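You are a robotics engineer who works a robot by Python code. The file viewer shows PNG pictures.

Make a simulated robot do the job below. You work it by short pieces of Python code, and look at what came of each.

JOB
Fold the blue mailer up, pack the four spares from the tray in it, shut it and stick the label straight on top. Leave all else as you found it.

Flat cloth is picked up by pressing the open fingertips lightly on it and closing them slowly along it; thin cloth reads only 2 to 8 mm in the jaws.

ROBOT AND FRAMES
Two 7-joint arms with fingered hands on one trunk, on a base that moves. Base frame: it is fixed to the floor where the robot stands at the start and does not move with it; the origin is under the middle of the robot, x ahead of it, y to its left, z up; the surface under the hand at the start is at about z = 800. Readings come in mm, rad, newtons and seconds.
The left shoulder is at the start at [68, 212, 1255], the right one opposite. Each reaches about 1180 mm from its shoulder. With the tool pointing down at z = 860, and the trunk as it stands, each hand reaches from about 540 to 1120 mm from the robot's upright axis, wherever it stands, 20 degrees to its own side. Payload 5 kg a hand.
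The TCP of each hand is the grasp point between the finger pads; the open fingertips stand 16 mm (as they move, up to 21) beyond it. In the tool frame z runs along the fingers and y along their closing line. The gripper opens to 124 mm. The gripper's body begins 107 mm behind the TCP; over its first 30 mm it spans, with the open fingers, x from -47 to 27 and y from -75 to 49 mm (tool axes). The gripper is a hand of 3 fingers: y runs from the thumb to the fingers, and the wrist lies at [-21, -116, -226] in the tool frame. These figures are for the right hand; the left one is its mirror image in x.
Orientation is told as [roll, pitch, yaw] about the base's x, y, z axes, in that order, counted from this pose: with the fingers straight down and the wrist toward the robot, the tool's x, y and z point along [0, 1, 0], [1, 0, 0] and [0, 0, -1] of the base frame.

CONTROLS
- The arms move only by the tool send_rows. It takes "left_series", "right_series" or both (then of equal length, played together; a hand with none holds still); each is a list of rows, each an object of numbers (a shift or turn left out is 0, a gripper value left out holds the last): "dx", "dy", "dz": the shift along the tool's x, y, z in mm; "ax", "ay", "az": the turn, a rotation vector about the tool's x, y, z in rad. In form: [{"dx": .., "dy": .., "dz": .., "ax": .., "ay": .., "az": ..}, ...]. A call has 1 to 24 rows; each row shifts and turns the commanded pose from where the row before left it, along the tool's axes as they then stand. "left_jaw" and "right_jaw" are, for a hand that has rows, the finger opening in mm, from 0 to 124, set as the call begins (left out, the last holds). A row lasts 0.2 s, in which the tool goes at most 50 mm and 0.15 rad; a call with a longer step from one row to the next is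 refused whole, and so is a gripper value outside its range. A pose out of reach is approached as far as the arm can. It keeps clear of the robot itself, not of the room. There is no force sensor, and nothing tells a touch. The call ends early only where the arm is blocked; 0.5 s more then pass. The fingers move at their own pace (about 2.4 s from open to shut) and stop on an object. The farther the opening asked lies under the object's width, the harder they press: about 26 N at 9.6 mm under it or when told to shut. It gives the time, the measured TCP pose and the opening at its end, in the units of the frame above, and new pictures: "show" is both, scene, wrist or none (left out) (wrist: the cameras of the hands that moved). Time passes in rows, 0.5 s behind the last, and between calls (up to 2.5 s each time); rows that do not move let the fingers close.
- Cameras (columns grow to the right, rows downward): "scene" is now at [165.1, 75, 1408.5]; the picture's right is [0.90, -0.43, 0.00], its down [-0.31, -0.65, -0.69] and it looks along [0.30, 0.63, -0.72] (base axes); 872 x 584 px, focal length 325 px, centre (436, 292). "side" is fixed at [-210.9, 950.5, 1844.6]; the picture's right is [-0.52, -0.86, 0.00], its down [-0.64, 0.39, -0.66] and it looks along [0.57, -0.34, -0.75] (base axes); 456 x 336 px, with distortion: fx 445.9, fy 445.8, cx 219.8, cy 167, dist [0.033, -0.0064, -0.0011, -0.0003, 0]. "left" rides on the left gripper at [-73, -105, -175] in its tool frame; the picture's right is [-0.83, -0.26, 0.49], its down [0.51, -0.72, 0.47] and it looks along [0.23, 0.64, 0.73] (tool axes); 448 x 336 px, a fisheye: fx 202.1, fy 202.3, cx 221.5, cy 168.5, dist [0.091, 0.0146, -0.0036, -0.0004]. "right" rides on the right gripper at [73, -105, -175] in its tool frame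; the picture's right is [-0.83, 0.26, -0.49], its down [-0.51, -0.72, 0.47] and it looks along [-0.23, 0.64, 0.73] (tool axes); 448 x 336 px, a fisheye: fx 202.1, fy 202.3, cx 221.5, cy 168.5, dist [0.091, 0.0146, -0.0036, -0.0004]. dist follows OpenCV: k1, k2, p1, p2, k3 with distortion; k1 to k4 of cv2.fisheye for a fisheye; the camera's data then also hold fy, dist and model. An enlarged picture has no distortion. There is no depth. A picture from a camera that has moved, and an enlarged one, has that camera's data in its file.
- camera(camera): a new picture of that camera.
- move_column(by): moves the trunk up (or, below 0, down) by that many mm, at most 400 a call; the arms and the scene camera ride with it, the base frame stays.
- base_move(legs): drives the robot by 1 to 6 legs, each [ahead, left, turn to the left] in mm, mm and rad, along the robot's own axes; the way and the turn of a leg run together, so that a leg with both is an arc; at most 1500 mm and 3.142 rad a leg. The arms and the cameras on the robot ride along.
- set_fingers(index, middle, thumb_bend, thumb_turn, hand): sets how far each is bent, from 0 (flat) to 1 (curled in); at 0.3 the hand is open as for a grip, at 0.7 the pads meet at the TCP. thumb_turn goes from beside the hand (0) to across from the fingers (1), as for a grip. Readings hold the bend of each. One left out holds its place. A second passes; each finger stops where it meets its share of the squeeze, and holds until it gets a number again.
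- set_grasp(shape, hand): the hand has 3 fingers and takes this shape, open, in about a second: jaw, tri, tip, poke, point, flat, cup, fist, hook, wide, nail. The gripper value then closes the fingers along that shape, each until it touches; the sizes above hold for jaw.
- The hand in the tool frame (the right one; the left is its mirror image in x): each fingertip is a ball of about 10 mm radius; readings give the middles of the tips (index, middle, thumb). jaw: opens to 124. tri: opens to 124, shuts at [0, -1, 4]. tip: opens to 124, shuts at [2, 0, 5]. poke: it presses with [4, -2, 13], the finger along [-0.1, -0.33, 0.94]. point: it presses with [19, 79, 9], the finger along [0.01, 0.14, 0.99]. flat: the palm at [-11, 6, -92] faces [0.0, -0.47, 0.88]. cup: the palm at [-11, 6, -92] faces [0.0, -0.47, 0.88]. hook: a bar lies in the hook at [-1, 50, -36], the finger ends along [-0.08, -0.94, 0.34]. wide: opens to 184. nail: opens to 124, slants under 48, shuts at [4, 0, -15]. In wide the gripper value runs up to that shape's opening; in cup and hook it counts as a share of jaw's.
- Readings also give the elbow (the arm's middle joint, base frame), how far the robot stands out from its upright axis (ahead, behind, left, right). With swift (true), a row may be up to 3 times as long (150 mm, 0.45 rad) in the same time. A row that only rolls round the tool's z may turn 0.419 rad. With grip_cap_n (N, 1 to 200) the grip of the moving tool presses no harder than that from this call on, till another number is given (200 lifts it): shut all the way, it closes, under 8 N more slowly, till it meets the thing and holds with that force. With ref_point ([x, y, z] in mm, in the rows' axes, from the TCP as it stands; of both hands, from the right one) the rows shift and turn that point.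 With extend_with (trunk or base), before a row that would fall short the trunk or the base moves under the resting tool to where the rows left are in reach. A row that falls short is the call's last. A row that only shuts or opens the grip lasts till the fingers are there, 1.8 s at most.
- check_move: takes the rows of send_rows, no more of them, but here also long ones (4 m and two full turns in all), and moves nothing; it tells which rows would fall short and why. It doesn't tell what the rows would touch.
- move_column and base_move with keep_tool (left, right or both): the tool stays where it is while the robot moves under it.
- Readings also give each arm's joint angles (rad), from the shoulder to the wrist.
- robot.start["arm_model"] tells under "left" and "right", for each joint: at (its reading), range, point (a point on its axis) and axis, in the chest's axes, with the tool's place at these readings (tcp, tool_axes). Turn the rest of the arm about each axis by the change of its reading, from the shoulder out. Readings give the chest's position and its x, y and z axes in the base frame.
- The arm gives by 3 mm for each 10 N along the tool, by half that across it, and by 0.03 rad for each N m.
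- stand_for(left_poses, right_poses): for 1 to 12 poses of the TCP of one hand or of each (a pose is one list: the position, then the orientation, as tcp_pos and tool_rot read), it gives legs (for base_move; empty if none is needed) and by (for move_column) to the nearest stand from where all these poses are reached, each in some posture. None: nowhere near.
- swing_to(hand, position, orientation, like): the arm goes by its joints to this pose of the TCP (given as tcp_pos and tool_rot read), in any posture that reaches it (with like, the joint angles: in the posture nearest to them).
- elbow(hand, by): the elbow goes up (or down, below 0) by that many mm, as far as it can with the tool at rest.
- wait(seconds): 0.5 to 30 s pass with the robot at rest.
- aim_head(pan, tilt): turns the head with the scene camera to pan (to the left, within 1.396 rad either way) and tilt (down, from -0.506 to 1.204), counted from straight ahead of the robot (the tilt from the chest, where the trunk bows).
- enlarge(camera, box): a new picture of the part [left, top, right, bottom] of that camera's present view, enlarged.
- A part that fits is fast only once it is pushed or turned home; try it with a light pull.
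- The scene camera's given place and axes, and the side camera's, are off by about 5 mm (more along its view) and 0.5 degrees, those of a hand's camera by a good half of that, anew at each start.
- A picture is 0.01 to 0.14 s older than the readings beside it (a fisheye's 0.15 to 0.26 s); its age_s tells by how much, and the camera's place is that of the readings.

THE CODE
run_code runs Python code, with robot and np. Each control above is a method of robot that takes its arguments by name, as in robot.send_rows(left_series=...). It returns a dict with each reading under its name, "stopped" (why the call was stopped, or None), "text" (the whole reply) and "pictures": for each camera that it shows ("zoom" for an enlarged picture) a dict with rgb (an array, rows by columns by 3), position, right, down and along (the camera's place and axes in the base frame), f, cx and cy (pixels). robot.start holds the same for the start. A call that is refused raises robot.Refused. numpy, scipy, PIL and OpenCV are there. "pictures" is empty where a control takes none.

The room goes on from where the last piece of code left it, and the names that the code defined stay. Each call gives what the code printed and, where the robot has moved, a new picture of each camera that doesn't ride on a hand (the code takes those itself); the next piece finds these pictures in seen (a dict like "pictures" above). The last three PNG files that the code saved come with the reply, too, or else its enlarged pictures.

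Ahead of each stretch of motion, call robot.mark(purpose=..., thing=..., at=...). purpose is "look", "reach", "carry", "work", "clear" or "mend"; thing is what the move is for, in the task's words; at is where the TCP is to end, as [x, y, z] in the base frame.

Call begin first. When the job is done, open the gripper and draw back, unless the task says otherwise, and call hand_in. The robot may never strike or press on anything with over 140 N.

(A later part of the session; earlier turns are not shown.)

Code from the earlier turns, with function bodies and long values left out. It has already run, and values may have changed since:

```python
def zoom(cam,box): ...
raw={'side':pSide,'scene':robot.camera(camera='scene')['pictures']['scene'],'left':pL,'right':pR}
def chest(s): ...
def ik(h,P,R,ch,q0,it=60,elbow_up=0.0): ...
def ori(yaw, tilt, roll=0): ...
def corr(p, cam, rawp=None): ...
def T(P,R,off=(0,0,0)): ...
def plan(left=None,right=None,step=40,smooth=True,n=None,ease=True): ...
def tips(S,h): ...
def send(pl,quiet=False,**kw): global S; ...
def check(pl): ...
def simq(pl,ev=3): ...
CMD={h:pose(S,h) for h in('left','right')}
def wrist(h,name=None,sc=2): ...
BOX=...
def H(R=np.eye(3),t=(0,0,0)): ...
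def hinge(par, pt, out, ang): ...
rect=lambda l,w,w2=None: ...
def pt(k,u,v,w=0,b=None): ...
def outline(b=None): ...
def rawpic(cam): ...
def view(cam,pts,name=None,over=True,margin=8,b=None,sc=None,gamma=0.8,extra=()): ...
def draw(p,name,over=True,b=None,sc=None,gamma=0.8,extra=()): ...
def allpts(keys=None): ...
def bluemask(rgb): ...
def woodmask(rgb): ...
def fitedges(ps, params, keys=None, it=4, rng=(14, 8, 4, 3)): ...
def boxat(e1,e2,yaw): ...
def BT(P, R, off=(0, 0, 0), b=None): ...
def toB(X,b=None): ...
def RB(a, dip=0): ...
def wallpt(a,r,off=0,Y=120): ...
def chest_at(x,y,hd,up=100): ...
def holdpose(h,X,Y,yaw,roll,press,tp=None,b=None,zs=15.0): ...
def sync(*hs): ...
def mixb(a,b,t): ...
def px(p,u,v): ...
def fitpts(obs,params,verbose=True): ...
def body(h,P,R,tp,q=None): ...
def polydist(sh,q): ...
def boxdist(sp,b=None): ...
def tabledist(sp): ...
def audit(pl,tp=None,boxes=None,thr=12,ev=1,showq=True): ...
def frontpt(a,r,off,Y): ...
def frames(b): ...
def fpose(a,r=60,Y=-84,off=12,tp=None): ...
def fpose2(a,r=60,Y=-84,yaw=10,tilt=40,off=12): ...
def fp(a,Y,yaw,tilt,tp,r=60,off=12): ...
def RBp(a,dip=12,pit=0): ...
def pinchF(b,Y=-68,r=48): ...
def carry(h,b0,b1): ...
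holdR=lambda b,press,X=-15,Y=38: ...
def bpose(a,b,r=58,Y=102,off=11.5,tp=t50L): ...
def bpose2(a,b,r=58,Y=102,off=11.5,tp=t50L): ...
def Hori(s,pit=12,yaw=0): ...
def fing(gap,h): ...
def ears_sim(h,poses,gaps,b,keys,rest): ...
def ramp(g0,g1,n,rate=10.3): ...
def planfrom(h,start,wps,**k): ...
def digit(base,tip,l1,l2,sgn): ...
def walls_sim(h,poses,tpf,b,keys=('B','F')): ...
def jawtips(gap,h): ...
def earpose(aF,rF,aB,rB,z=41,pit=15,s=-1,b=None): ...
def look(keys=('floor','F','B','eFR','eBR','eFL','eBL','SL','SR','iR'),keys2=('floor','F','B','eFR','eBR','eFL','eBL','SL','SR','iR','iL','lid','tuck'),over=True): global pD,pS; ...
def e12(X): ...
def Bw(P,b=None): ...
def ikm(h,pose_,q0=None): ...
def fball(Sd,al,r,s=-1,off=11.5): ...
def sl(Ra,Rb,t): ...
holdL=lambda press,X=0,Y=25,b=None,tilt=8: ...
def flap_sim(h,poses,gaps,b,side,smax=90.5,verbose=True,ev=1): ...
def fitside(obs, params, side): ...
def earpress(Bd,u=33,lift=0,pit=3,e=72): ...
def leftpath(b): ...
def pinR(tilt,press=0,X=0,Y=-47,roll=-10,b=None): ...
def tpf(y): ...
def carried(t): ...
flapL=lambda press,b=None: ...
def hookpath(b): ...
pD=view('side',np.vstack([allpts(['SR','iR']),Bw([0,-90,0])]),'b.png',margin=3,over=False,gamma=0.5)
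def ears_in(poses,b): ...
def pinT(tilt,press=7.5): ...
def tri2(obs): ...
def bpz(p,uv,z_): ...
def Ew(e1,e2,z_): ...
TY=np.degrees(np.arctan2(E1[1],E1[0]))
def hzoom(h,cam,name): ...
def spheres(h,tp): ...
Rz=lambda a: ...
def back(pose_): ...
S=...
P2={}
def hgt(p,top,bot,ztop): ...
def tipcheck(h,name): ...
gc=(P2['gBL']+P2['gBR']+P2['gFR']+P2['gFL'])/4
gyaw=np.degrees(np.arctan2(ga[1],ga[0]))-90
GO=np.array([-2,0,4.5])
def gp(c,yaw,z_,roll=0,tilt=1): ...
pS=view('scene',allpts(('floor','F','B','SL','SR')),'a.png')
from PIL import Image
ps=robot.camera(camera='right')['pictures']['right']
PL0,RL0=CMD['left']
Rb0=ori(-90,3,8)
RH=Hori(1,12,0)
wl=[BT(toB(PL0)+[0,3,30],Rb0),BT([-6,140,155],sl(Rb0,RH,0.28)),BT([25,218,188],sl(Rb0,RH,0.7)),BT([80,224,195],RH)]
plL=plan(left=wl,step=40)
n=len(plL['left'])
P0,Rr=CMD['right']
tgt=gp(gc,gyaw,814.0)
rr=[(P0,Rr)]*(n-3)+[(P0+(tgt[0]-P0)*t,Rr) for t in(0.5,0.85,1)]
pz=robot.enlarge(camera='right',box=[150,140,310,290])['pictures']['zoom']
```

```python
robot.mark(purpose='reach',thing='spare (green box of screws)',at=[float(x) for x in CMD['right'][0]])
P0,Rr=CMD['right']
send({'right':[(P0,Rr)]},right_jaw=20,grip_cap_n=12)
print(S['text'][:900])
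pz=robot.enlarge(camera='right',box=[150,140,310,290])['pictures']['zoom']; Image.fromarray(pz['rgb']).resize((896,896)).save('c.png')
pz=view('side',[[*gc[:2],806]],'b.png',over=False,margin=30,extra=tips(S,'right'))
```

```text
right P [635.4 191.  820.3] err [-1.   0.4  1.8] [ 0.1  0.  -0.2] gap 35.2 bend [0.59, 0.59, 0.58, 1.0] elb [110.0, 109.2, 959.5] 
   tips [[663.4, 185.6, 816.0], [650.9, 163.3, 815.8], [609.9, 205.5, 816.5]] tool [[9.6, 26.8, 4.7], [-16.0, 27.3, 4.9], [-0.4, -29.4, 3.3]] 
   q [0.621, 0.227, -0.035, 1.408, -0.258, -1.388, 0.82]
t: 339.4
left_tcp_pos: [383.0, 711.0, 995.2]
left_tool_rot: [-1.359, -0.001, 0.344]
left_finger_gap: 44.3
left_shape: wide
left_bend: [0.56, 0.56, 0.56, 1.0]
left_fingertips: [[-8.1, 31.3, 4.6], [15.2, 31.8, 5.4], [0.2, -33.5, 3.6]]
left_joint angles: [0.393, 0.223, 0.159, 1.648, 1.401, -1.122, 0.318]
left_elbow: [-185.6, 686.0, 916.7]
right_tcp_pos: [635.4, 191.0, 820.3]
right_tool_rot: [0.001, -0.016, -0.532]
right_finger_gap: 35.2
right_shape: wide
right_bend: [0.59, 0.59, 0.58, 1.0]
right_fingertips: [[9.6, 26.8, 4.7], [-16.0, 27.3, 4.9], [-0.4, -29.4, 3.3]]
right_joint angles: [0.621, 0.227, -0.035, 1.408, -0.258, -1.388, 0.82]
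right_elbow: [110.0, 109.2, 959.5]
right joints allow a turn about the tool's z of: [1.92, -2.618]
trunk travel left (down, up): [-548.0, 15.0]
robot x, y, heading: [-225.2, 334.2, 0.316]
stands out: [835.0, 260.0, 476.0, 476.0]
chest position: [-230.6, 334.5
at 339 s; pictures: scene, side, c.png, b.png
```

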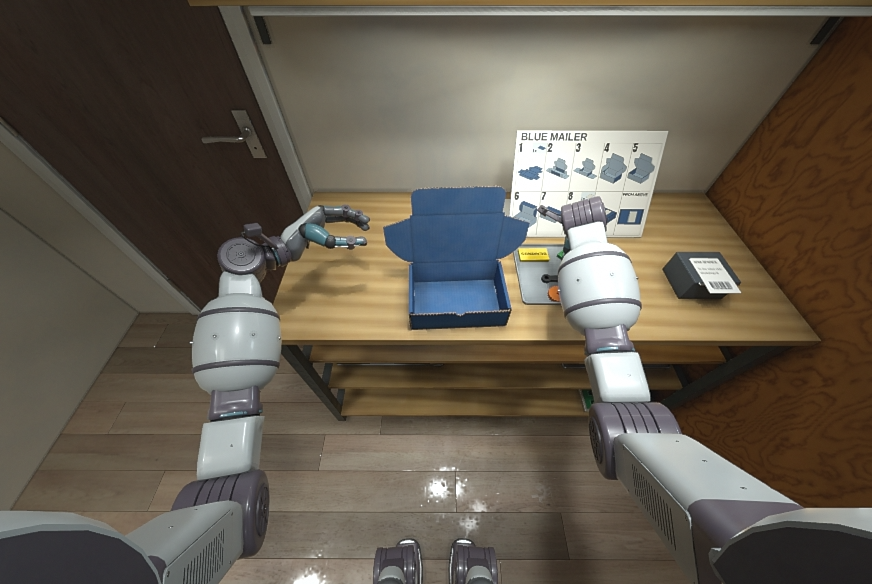

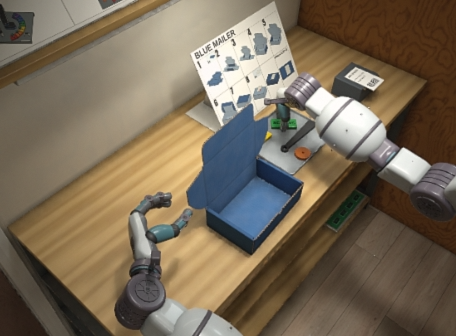

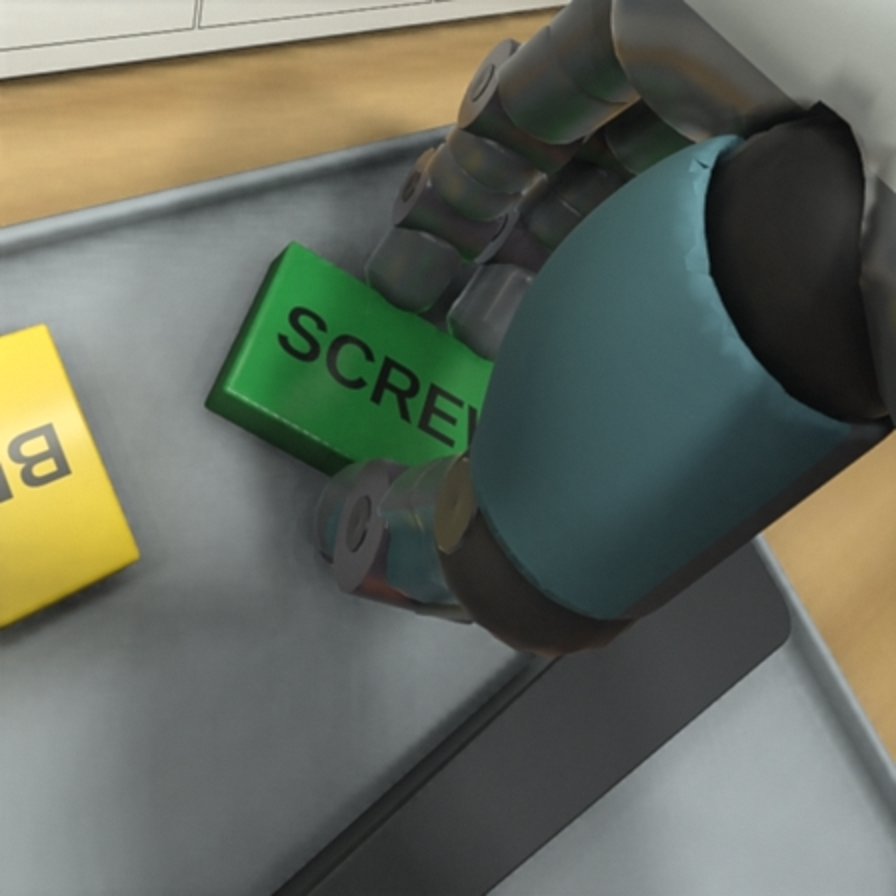

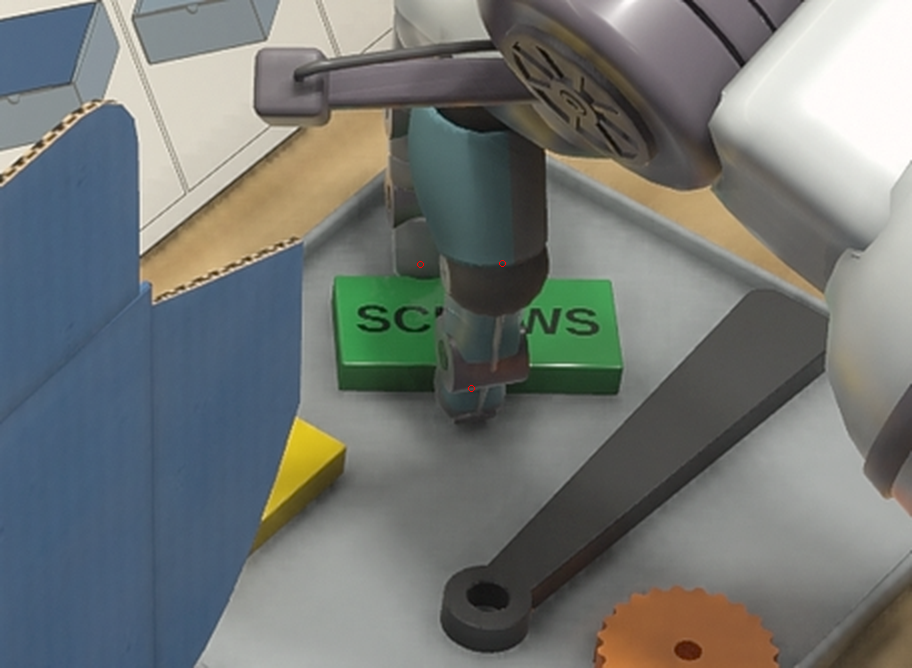

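```python
def gb(X,Y,Z,yaw,tilt=1,roll=0): return BT([X,Y,Z],ori(yaw,tilt,roll),GO)
P0,Rr=CMD['right']; c0=toB(P0+Rr@GO); print(c0)
y0=gyaw-BOX['yaw']
w=[gb(c0[0],c0[1],c0[2]+32,y0),gb(75,-305,105,y0*0.7),gb(0,-190,135,y0*0.25),gb(-6,-70,122,0),gb(-5,-44,75,0),gb(-5,-44,15.2,0)]
pl=plan(right=w,step=36)
audit(pl,thr=14); check(pl)
for p in pl['right']: print(toB(p[0]+p[1]@GO).round(),end=' ')
for tl in (1,-3,4):
  for X in (-8,-5,-2):
    P,R=gb(X,-44,15,0,tl); d=boxdist(body('right',P,R,jawtips(45,'right')))
    print(tl,X,{k:(round(v[0],1),v[1]) for k,v in d.items() if k in('F','B','iR','lid')})
```

```text
[ 139.55 -353.27   13.5 ]
13 r F 10 thumb
14 r table 5 thumb; r floor 2 thumb; r F 7 thumb
right q end [ 0.33  0.2  -0.36  1.91  0.01 -1.35  0.38] min margin 0.39 j 6 elb [-26.  92. 904.]
15 rows: every row is in reach
right fingertips at the last pose, as now bent (base frame): [[415.0, 450.0, 816.0], [423.0, 426.0, 816.0], [365.0, 422.0, 817.0]]
[ 140. -353.   30.] [ 137. -352.   56.] [ 113. -335.   82.] [  81. -311.  102.] [  57. -286.  114.] [  33. -255.  125.] [  12. -221.  132.] [  -1. -187.  135.] [  -6. -147.  133.] [  -7. -105.  129.] [ -6. -71. 122.] [ -5. -48.  93.] [ -5. -44.  55.] [ -5. -44.  27.] [ -5. -44.  15.] 1 -8 {'F': (np.float64(1.4), 'thumb'), 'B': (np.float64(16.8), 'middle'), 'iR': (np.float64(44.3), 'middle'), 'lid': (np.float64(23.1), 'middle')}
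1 -5 {'F': (np.float64(4.4), 'thumb'), 'B': (np.float64(13.8), 'middle'), 'iR': (np.float64(44.3), 'middle'), 'lid': (np.float64(20.1), 'middle')}
1 -2 {'F': (np.float64(7.4), 'thumb'), 'B': (np.float64(10.8), 'middle'), 'iR': (np.float64(44.3), 'middle'), 'lid': (np.float64(17.2), 'middle')}
-3 -8 {'F': (np.float64(6.3), 'thumb'), 'B': (np.float64(13.7), 'middle'), 'iR': (np.float64(44.3), 'middle'), 'lid': (np.float64(20.4), 'middle')}
-3 -5 {'F': (np.float64(9.2), 'thumb'), 'B': (np.float64(10.7), 'middle'), 'iR': (np.float64(44.3), 'middle'), 'lid': (np.float64(17.5), 'middle')}
-3 -2 {'F': (np.float64(12.2), 'thumb'), 'B': (np.float64(7.7), 'middle'), 'iR': (np.float64(44.3), 'middle'), 'lid': (np.float64(14.7), 'middle')}
4 -8 {'F': (np.float64(-2.0), 'thumb'), 'B': (np.float64(19.3), 'middle'), 'iR': (np.float64(44.3), 'middle'), 'lid': (np.float64(24.0), 'middle')}
4 -5 {'F': (np.float64(1.0), 'thumb'), 'B': (np.float64(16.3), 'middle'), 'iR': (np.float64(44.3), 'middle'), 'lid': (np.float64(21.3), 'middle')}
4 -2 {'F': (np.float64(4.0), 'thumb'), 'B': (np.float64(13.3), 'middle'), 'iR': (np.float64(44.3), 'middle'), 'lid': (np.float64(18.6), 'middle')}
at 339 s; pictures: scene, side
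```

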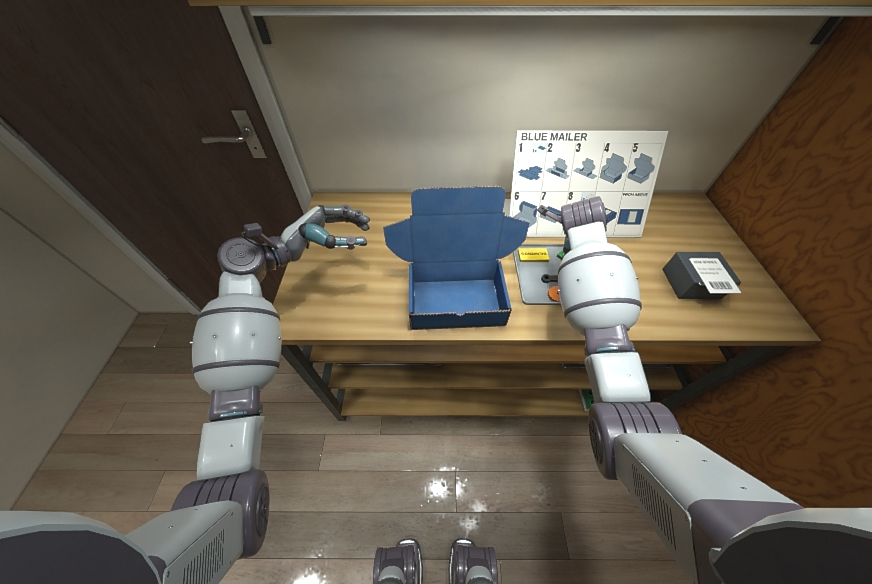

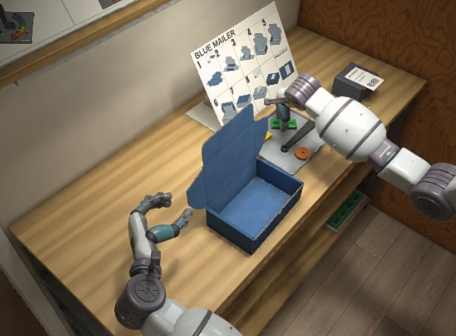

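```python
w=[gb(c0[0],c0[1],c0[2]+32,y0),gb(75,-305,105,y0*0.7),gb(2,-190,135,y0*0.25),gb(-3,-72,122,0,0),gb(-2,-46,78,0,0),gb(-2,-46,15.2,0,0)]
pl=plan(right=w,step=28)
audit(pl,thr=8)
robot.mark(purpose='carry',thing='spare (green box of screws)',at=[float(x) for x in w[-1][0]])
send(pl)
look()
Image.fromarray(robot.camera(camera='right')['pictures']['right']['rgb']).resize((896,672)).save('c.png')
```

```text
18 r table 5 middle; r floor 2 middle
right q end [ 0.34  0.2  -0.35  1.9   0.02 -1.37  0.37] min margin 0.39 j 6 elb [-20.  94. 905.]
right P [395.5 432.2 819.4] err [-1.7  0.7 -0.8] [ 0.1  0.  -0.1] gap 35.2 bend [0.59, 0.6, 0.58, 1.0] elb [-18.4, 88.2, 908.0] 
   tips [[416.6, 449.2, 814.7], [425.0, 426.9, 815.5], [368.0, 421.9, 816.1]] tool [[8.9, 25.6, 4.7], [-15.0, 26.0, 3.9], [-0.4, -29.4, 3.3]] 
   q [0.34, 0.208, -0.367, 1.901, 0.023, -1.37, 0.387]
L [[111.0, 217.0, 202.0], [112.0, 221.0, 179.0], [46.0, 220.0, 193.0]] R [[22.0, -34.0, 14.0], [23.0, -58.0, 15.0], [-33.0, -43.0, 16.0]]
at 344 s; pictures: scene, side, a.png, b.png, c.png
```

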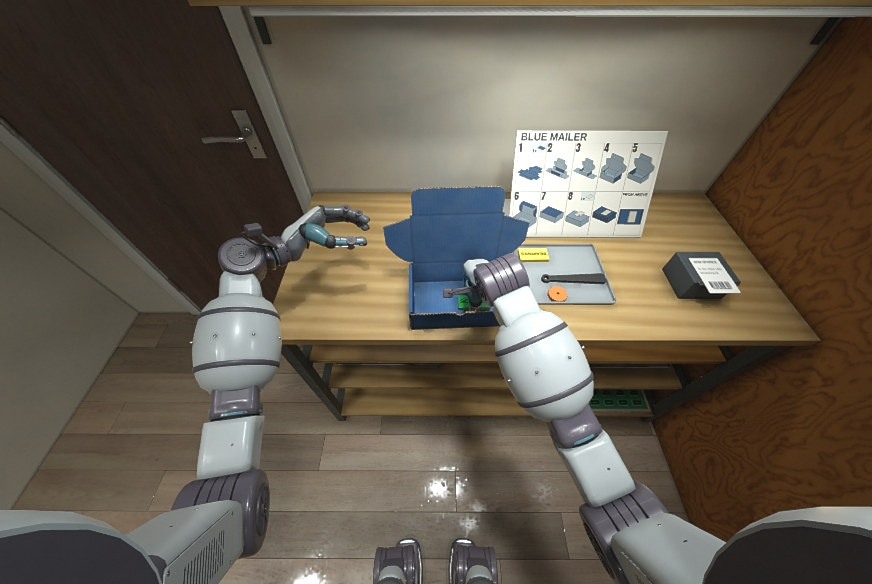

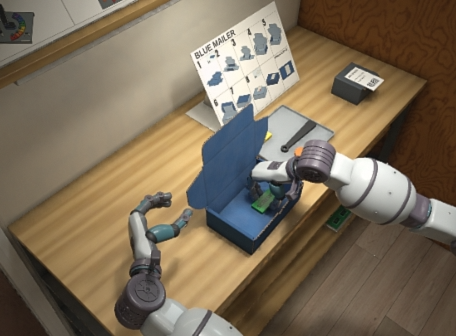

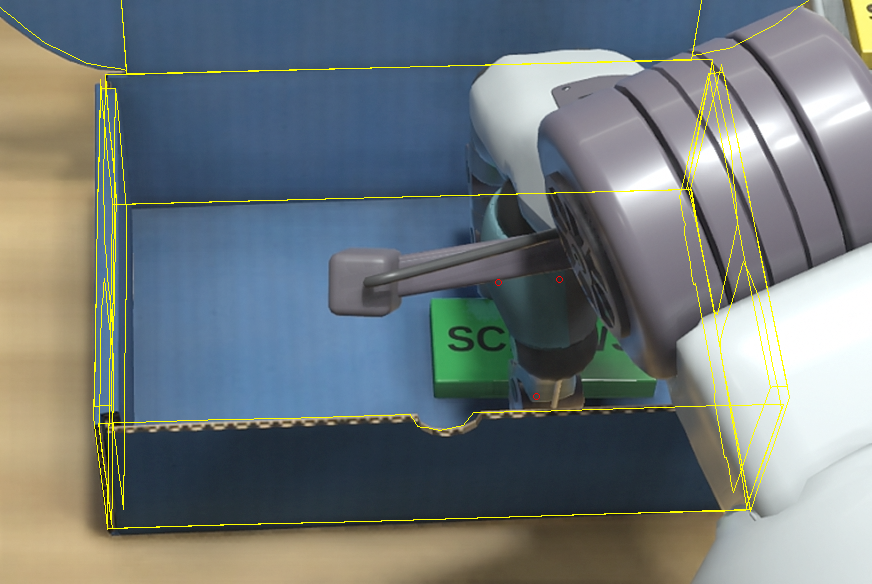

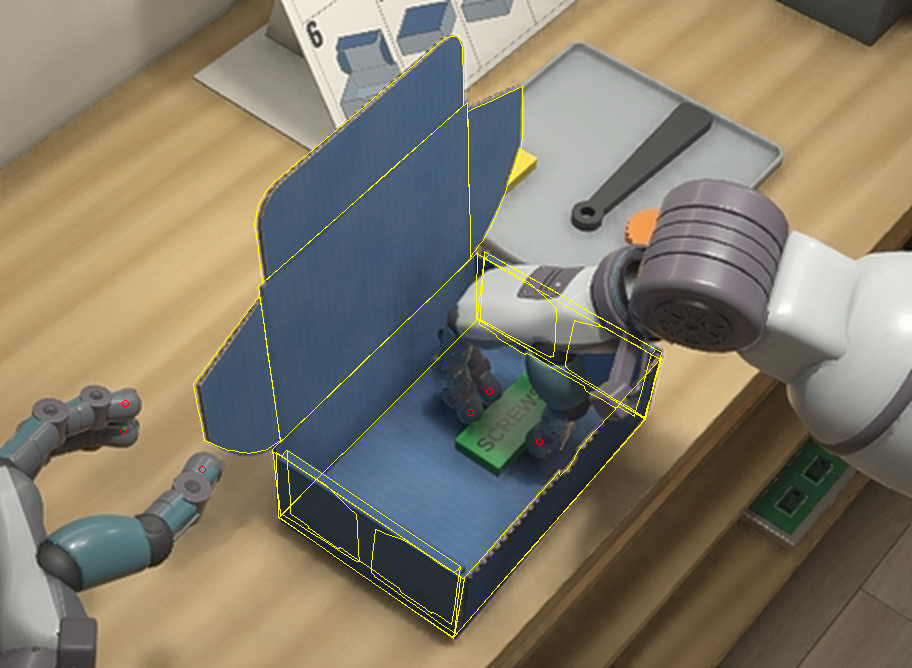

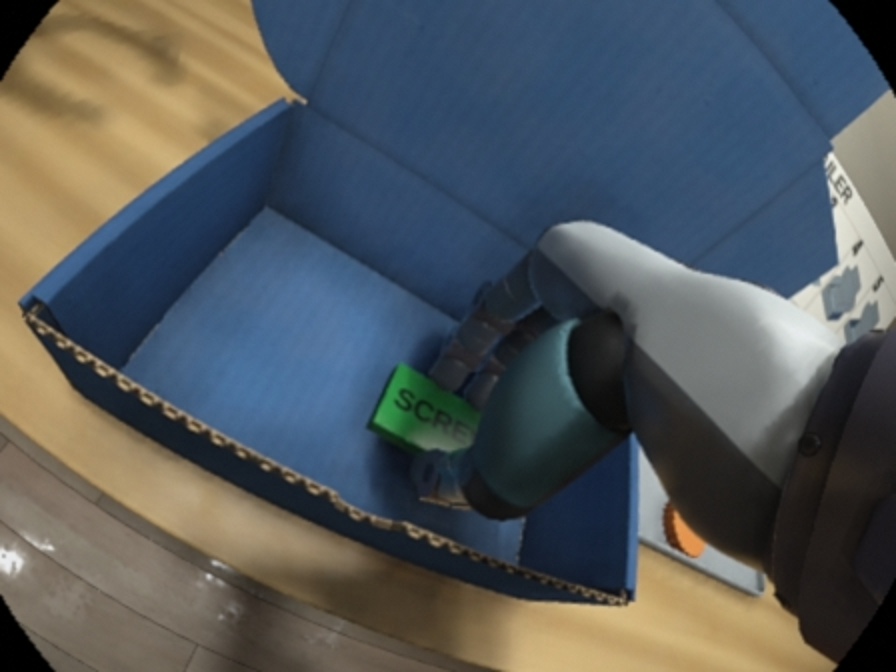

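```python
tp=[Ew(112,-671,806),Ew(329,-671,806),Ew(329,-918,806),Ew(112,-918,806)]
ex=[P2[k] for k in('yBL','yBR','yFR','yFL','ring','gear')]
pT=view('scene',tp,'a.png',over=False,margin=4,extra=ex)
pT2=view('side',tp,'b.png',over=False,margin=4,extra=ex)
pLb=corr(zoom('scene',[655,240,755,307]),'scene',raw['scene']); draw(pLb,'c.png',False)
```

```text
at 344 s; pictures: a.png, b.png, c.png
```

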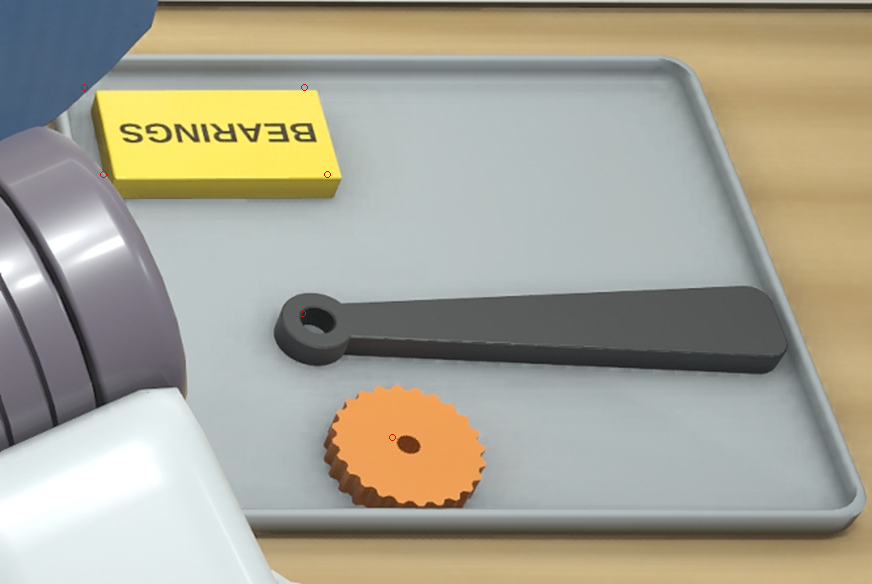

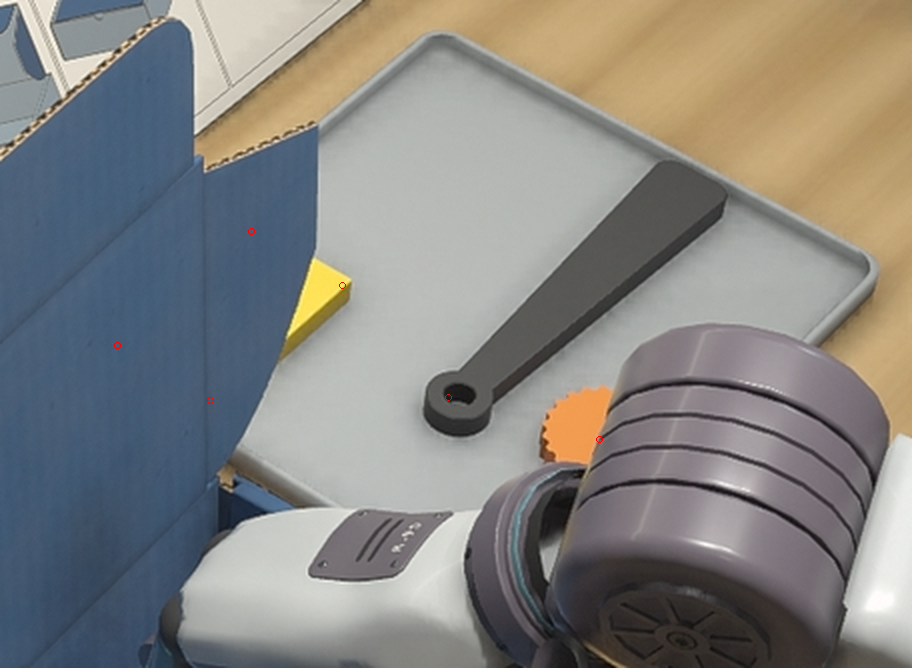

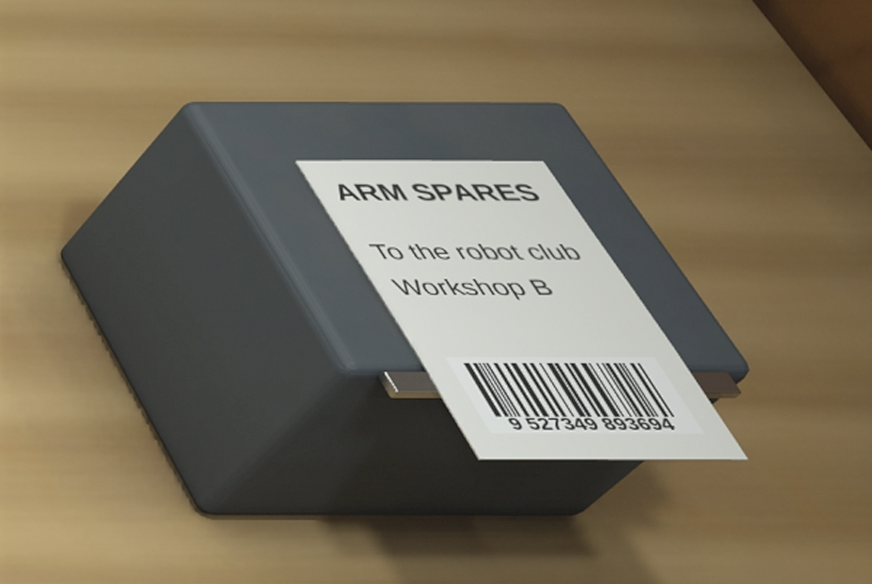

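```python
def ge(e1,e2,z,yaw,tilt=1,roll=0): return T(Ew(e1,e2,z),ori(TY+yaw,tilt,roll),GO)
ch=chest(S); q0=np.array(S['right_joint angles'])
def clr(P,R,gap,h='right',keys=None,q=None,thr=25,b=None):
    q,e=ik(h,P,R,ch,np.array(S[h+'_joint angles']) if q is None else q,80)
    d=boxdist(body(h,P,R,jawtips(gap,h),q),b)
    return {k:(int(round(v[0])),v[1]) for k,v in d.items() if v[0]<thr and k[0] not in 'et'or(k=='tuck' and v[0]<thr)},q.round(2),round(e,1)
for e2 in(-728,-735):
  for z in (816,850,900): print(e2,z,clr(*ge(278.5,e2,z,0),60))
for X in(24,30):
  for roll in(0,-4,-8,-12):
    print(X,roll,clr(*gb(X,33,15,90,0,roll),52))
print(jawtips(60,'right'),jawtips(45,'right'))
```

```text
-728 816 ({'dR': (18, 'cam')}, array([ 0.61,  0.35, -0.21,  1.46,  0.3 , -1.16,  0.17]), np.float64(0.0))
-728 850 ({}, array([ 0.62,  0.35, -0.2 ,  1.51,  0.31, -1.23,  0.17]), np.float64(0.0))
-728 900 ({}, array([ 0.66,  0.36, -0.18,  1.57,  0.32, -1.33,  0.18]), np.float64(0.0))
-735 816 ({'dR': (19, 'cam')}, array([ 0.61,  0.35, -0.2 ,  1.46,  0.31, -1.16,  0.16]), np.float64(0.0))
-735 850 ({}, array([ 0.62,  0.36, -0.19,  1.51,  0.32, -1.23,  0.17]), np.float64(0.0))
-735 900 ({}, array([ 0.66,  0.36, -0.17,  1.57,  0.33, -1.32,  0.17]), np.float64(0.0))
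24 0 ({'floor': (2, 'middle'), 'SL': (12, 'middle'), 'iL': (6, 'middle'), 'lid': (4, 'wrist'), 'tuck': (2, 'wrist'), 'dR': (12, 'wrist')}, array([ 0.77,  0.37, -0.69,  1.46,  1.19, -1.38, -1.02]), np.float64(0.0))
24 -4 ({'floor': (1, 'index'), 'SL': (12, 'middle'), 'iL': (6, 'middle'), 'lid': (20, 'wrist'), 'tuck': (18, 'wrist')}, array([ 0.76,  0.4 , -0.71,  1.52,  1.17, -1.32, -1.03]), np.float64(0.0))
24 -8 ({'floor': (1, 'index'), 'SL': (12, 'middle'), 'iL': (6, 'middle')}, array([ 0.75,  0.43, -0.74,  1.56,  1.14, -1.25, -1.03]), np.float64(0.0))
24 -12 ({'floor': (0, 'index'), 'SL': (12, 'middle'), 'iL': (6, 'middle')}, array([ 0.73,  0.46, -0.76,  1.61,  1.12, -1.18, -1.03]), np.float64(0.0))
30 0 ({'floor': (2, 'middle'), 'B': (23, 'middle'), 'SL': (12, 'middle'), 'iL': (6, 'middle'), 'lid': (-1, 'wrist'), 'tuck': (-4, 'wrist'), 'dR': (8, 'wrist')}, array([ 0.78,  0.37, -0.69,  1.45,  1.19, -1.38, -1.03]), np.float64(0.0))
30 -4 ({'floor': (1, 'index'), 'B': (23, 'middle'), 'SL': (12, 'middle'), 'iL': (6, 'middle'), 'lid': (14, 'wrist'), 'tuck': (12, 'wrist'), 'dR': (21, 'wrist')}, array([ 0.77,  0.4 , -0.71,  1.5 ,  1.17, -1.32, -1.04]), np.float64(0.0))
30 -8 ({'floor': (1, 'index'), 'B': (23, 'middle'), 'SL': (12, 'middle'), 'iL': (6, 'middle')}, array([ 0.75,  0.43, -0.73,  1.55,  1.15, -1.25, -1.04]), np.float64(0.0))
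30 -12 ({'floor': (0, 'index'), 'B': (23, 'middle'), 'SL': (12, 'middle'), 'iL': (6, 'middle')}, array([ 0.74,  0.46, -0.76,  1.59,  1.12, -1.18, -1.04]), np.float64(0.0))
[[  8.3  40.    4.7]
 [-16.   40.    5.2]
 [  0.  -40.5   3. ]] [[  8.3  32.5   4.7]
 [-16.   32.5   5.2]
 [  0.  -33.    3. ]]
at 344 s; pictures: none, as the robot has not moved
```

```python
YR=-4
w=[gb(-2,-46,85,0,0),gb(-4,-90,120,0,0),gb(5,-215,122,0,0.5,YR/2),gb(70,-250,98,-1,1,YR),ge(272,-732,858,0,1,YR)]
pl=plan(right=w,step=36); pl['right']=[CMD['right']]+pl['right']
audit(pl,tp={'right':jawtips(45,'right')},thr=16)
robot.mark(purpose='reach',thing='spare (yellow box of bearings)',at=[float(x) for x in w[-1][0]])
print(len(pl['right']))
```

```text
0 r table 4 middle; r floor 2 middle; r F 9 thumb; r B 10 middle
1 r F 16 thumb; r B 11 middle; r lid 11 middle
2 r lid 14 middle
right q end [ 0.61  0.33 -0.19  1.55  0.23 -1.27  0.16] min margin 0.43 j 6 elb [111.  64. 969.]
13
at 344 s; pictures: none, as the robot has not moved
```

```python
send(pl,right_jaw=45)
look()
def hc(h='right',box=None,name='c.png',extra=(),gamma=0.8):
    rp=rawpic(h); p=corr(zoom(h,box),h,rp) if box is not None else corr(rp,h); p['cam']=h
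    draw(p,name,False,None,2,gamma,extra); return p
pH=hc('right',[110,120,310,270],extra=[P2[k] for k in('yBL','yBR','yFR','yFL','ring')])
```

```text
right P [605.8 294.7 862.2] err [-0.2 -1.7 -0.1] [ 0.   0.4 -0.2] gap 44.4 bend [0.56, 0.56, 0.56, 1.0] elb [110.8, 62.9, 971.0] 
   tips [[633.3, 312.5, 857.5], [640.8, 290.4, 857.8], [574.1, 284.3, 858.0]] tool [[8.9, 31.6, 4.5], [-14.4, 32.0, 5.7], [0.0, -33.4, 3.8]] 
   q [0.616, 0.332, -0.185, 1.546, 0.23, -1.281, 0.154]
L [[111.0, 217.0, 202.0], [112.0, 221.0, 179.0], [46.0, 220.0, 193.0]] R [[180.0, -236.0, 57.0], [179.0, -260.0, 57.0], [114.0, -243.0, 58.0]]
at 348 s; pictures: scene, side, a.png, b.png, c.png
```

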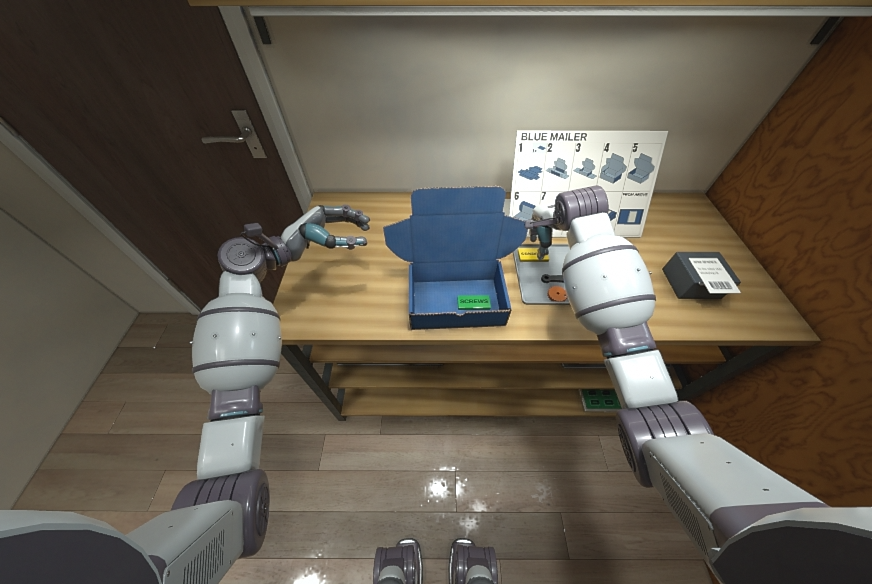

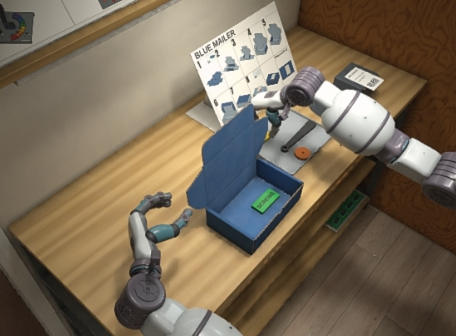

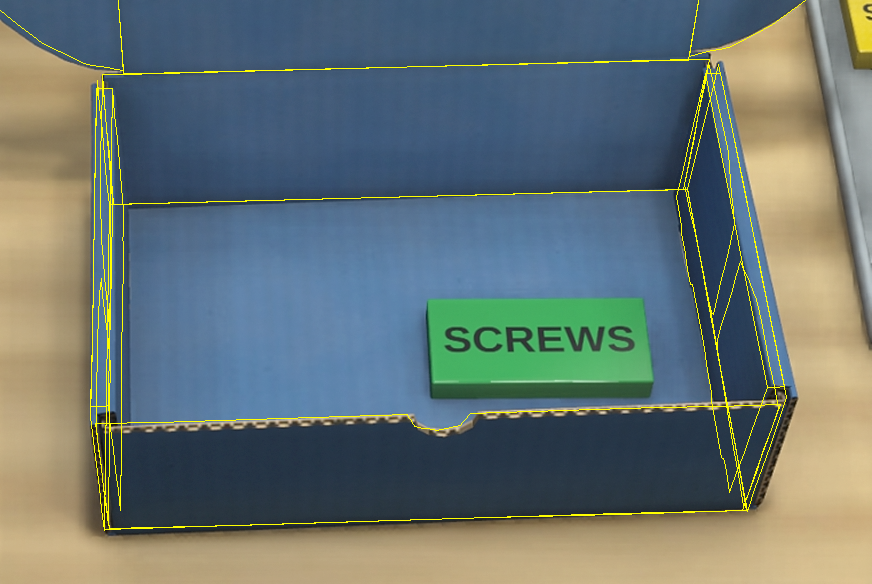

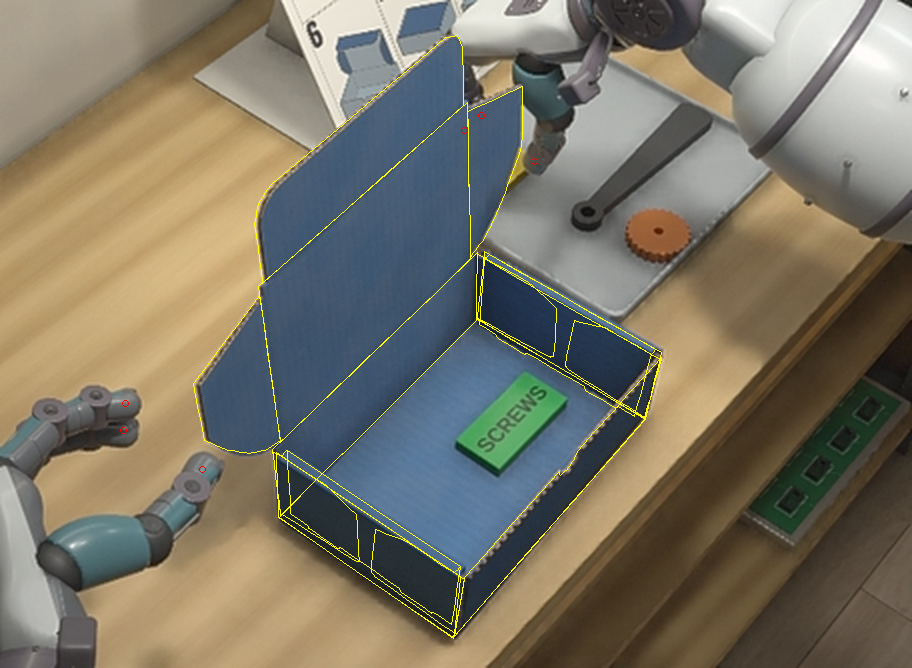

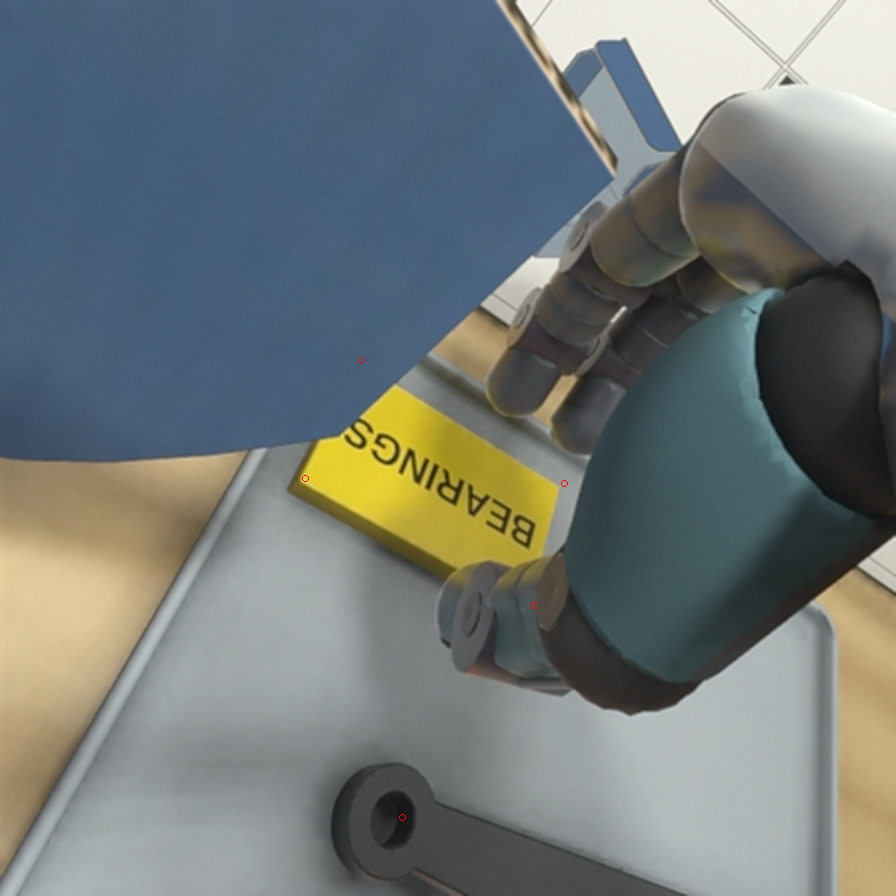

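```python
for n_,uv,z_ in [('FL',(297,474),816.5),('BR',(559,485),816.5),('back edge',(396,385),816.5),('FLbot',(288,490),805.5),('ring',(390,820),817),('rim top',(432,355),813),('rim top2',(520,410),813)]:
    print(n_,np.round(e12(bpz(pH,uv,z_)),1))
print([np.round(e12(P2[k]),1) for k in('yFL','yBR','ring')])
print('green',[toB(bpz(pS,uv,815)).round(1) for uv in((428,299),(644,298),(653,381),(432,382))],[toB(bpz(pD,uv,815)).round(1) for uv in((456,438),(526,373),(566,399),(497,467))])
# camera nearness to the dust flap at the grasp
for e2 in(-728,-732,-738):
    for roll in(0,-4): print(e2,roll,clr(*ge(278.5,e2,815,0,1,roll),60)[0])
P,R=ge(278.5,-732,815,0,1,-4); print(toB(P+R@np.array([73,-105,-175])))
```

```text
FL [[ 262.3 -681.8]]
BR [[ 306.  -766.4]]
back edge [[ 306.  -697.7]]
FLbot [[ 261.6 -683.6]]
ring [[ 193.2 -742.2]]
rim top [[ 327.  -706.1]]
rim top2 [[ 327.4 -745. ]]
[array([[ 262.4, -684.6]]), array([[ 307.6, -768.3]]), array([[ 195. , -745.5]])]
green [array([15.2, -6.7, 14.5]), array([ 12.8, -91.6,  14.5]), array([-26.4, -89.9,  14.5]), array([-24. ,  -5.4,  14.5])] [array([16.3, -8.1, 14.5]), array([ 11.8, -90.4,  14.5]), array([-25.5, -88.9,  14.5]), array([-22. ,  -5.9,  14.5])]
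-728 0 {'dR': (18, 'cam')}
-728 -4 {'dR': (17, 'cam')}
-732 0 {'dR': (18, 'cam')}
-732 -4 {'dR': (17, 'cam')}
-738 0 {'dR': (19, 'cam')}
-738 -4 {'dR': (18, 'cam')}
[  49.99 -153.56  186.48]
at 348 s; pictures: none, as the robot has not moved
```

```python
w=[ge(278.3,-726,840,0,1,YR),ge(278.3,-725.5,821.5,0,1,YR)]
pl=plan(right=w,step=14)
robot.mark(purpose='reach',thing='spare (yellow box of bearings)',at=[float(x) for x in w[-1][0]])
send(pl,right_jaw=60)
print(np.round(e12(tips(S,'right')),1))
pH=hc('right',[140,130,300,280],extra=tips(S,'right'))
pT=view('scene',tp,'a.png',over=False,margin=14,extra=tips(S,'right'))
pT2=view('side',tp+[Ew(200,-660,1020)],'b.png',over=True,margin=14,extra=tips(S,'right'))
```

```text
right P [609.4 304.  826. ] err [-0.6 -0.5  0.2] [ 0.1  0.3 -0.2] gap 57.5 bend [0.51, 0.51, 0.52, 1.0] elb [105.9, 71.9, 961.9] 
   tips [[644.8, 324.3, 820.7], [650.9, 301.1, 822.5], [570.5, 291.0, 821.4]] tool [[9.0, 39.8, 5.2], [-15.1, 38.6, 5.0], [-0.3, -41.1, 4.1]] 
   q [0.604, 0.311, -0.199, 1.484, 0.208, -1.204, 0.157]
[[ 317.4 -714.9]
 [ 316.1 -738.9]
 [ 236.5 -724. ]]
at 349 s; pictures: scene, side, c.png, a.png, b.png
```

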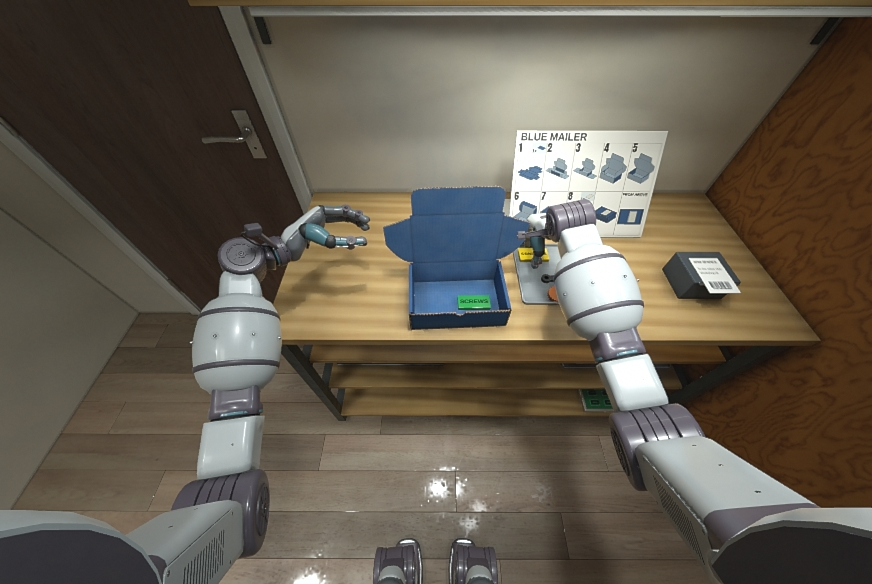

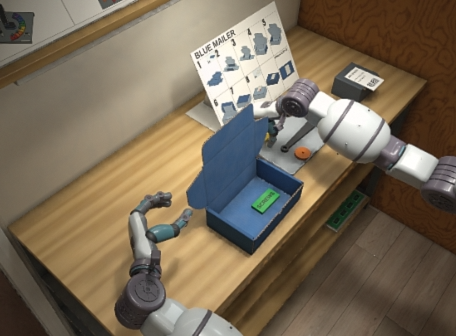

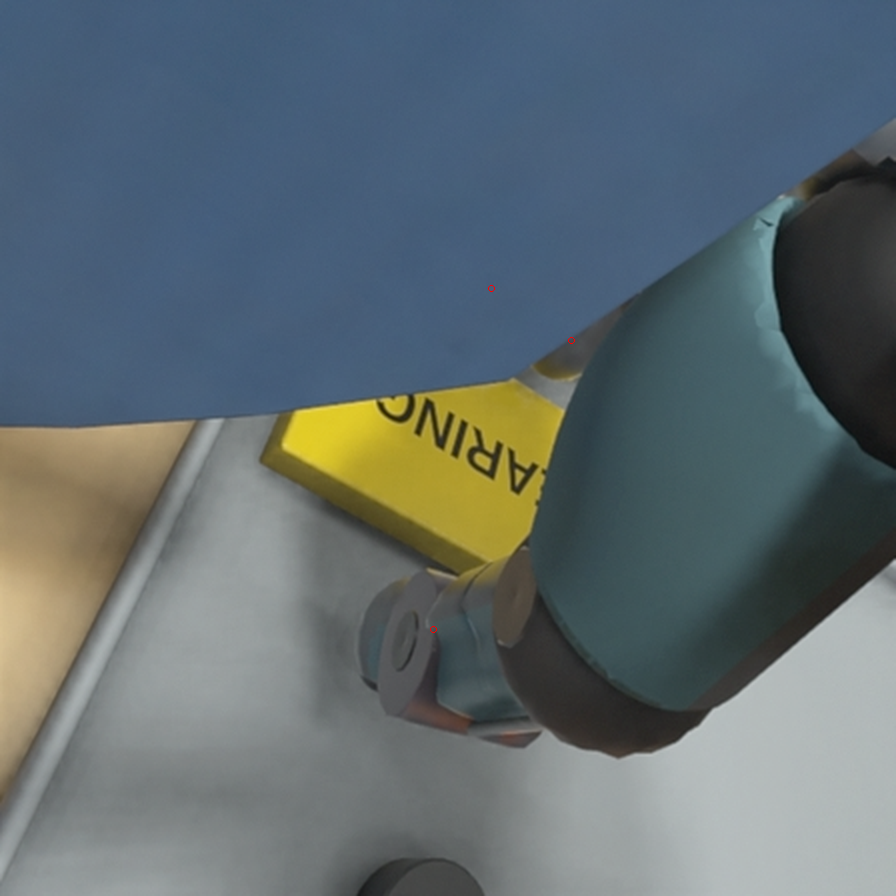

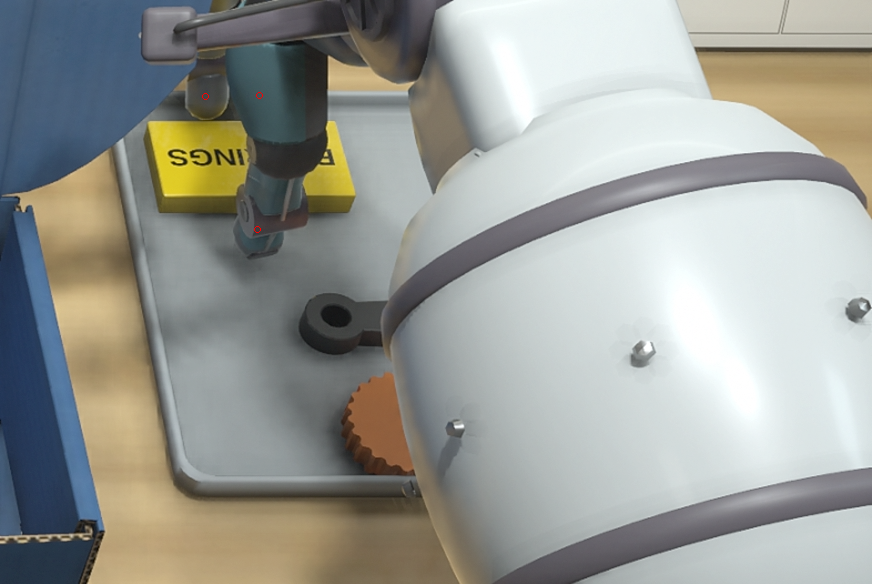

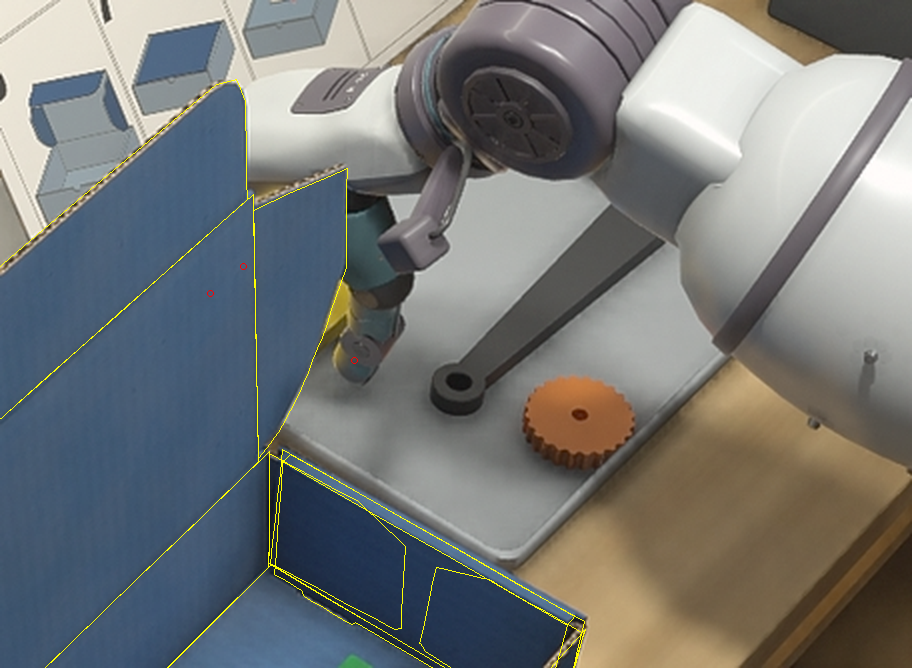

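```python
a=ge(277.5,-725.5,815.8,0,1,YR); b_=ge(277.5,-725.5,815.0,0,1,YR)
send({'right':[a,b_,b_,b_]},right_jaw=25,grip_cap_n=12)
print(np.round(e12(tips(S,'right')),1))
pH=hc('right',[140,130,300,280],extra=tips(S,'right'))
pT=view('scene',[Ew(230,-680,806),Ew(330,-780,806)],'a.png',over=False,margin=14,extra=tips(S,'right'))
```

```text
right P [606.7 304.  820.3] err [-2.5 -0.2  1. ] [ 0.1  0.3 -0.2] gap 42.1 bend [0.57, 0.57, 0.57, 1.0] elb [108.3, 73.6, 961.5] 
   tips [[633.5, 321.1, 815.8], [641.2, 297.4, 817.4], [577.6, 294.7, 816.9]] tool [[8.4, 30.7, 4.3], [-16.5, 30.8, 4.4], [0.2, -30.6, 3.0]] 
   q [0.602, 0.309, -0.201, 1.475, 0.206, -1.196, 0.155]
[[ 305.7 -714.6]
 [ 305.8 -739.5]
 [ 244.4 -722.6]]
at 350 s; pictures: scene, side, c.png, a.png
```

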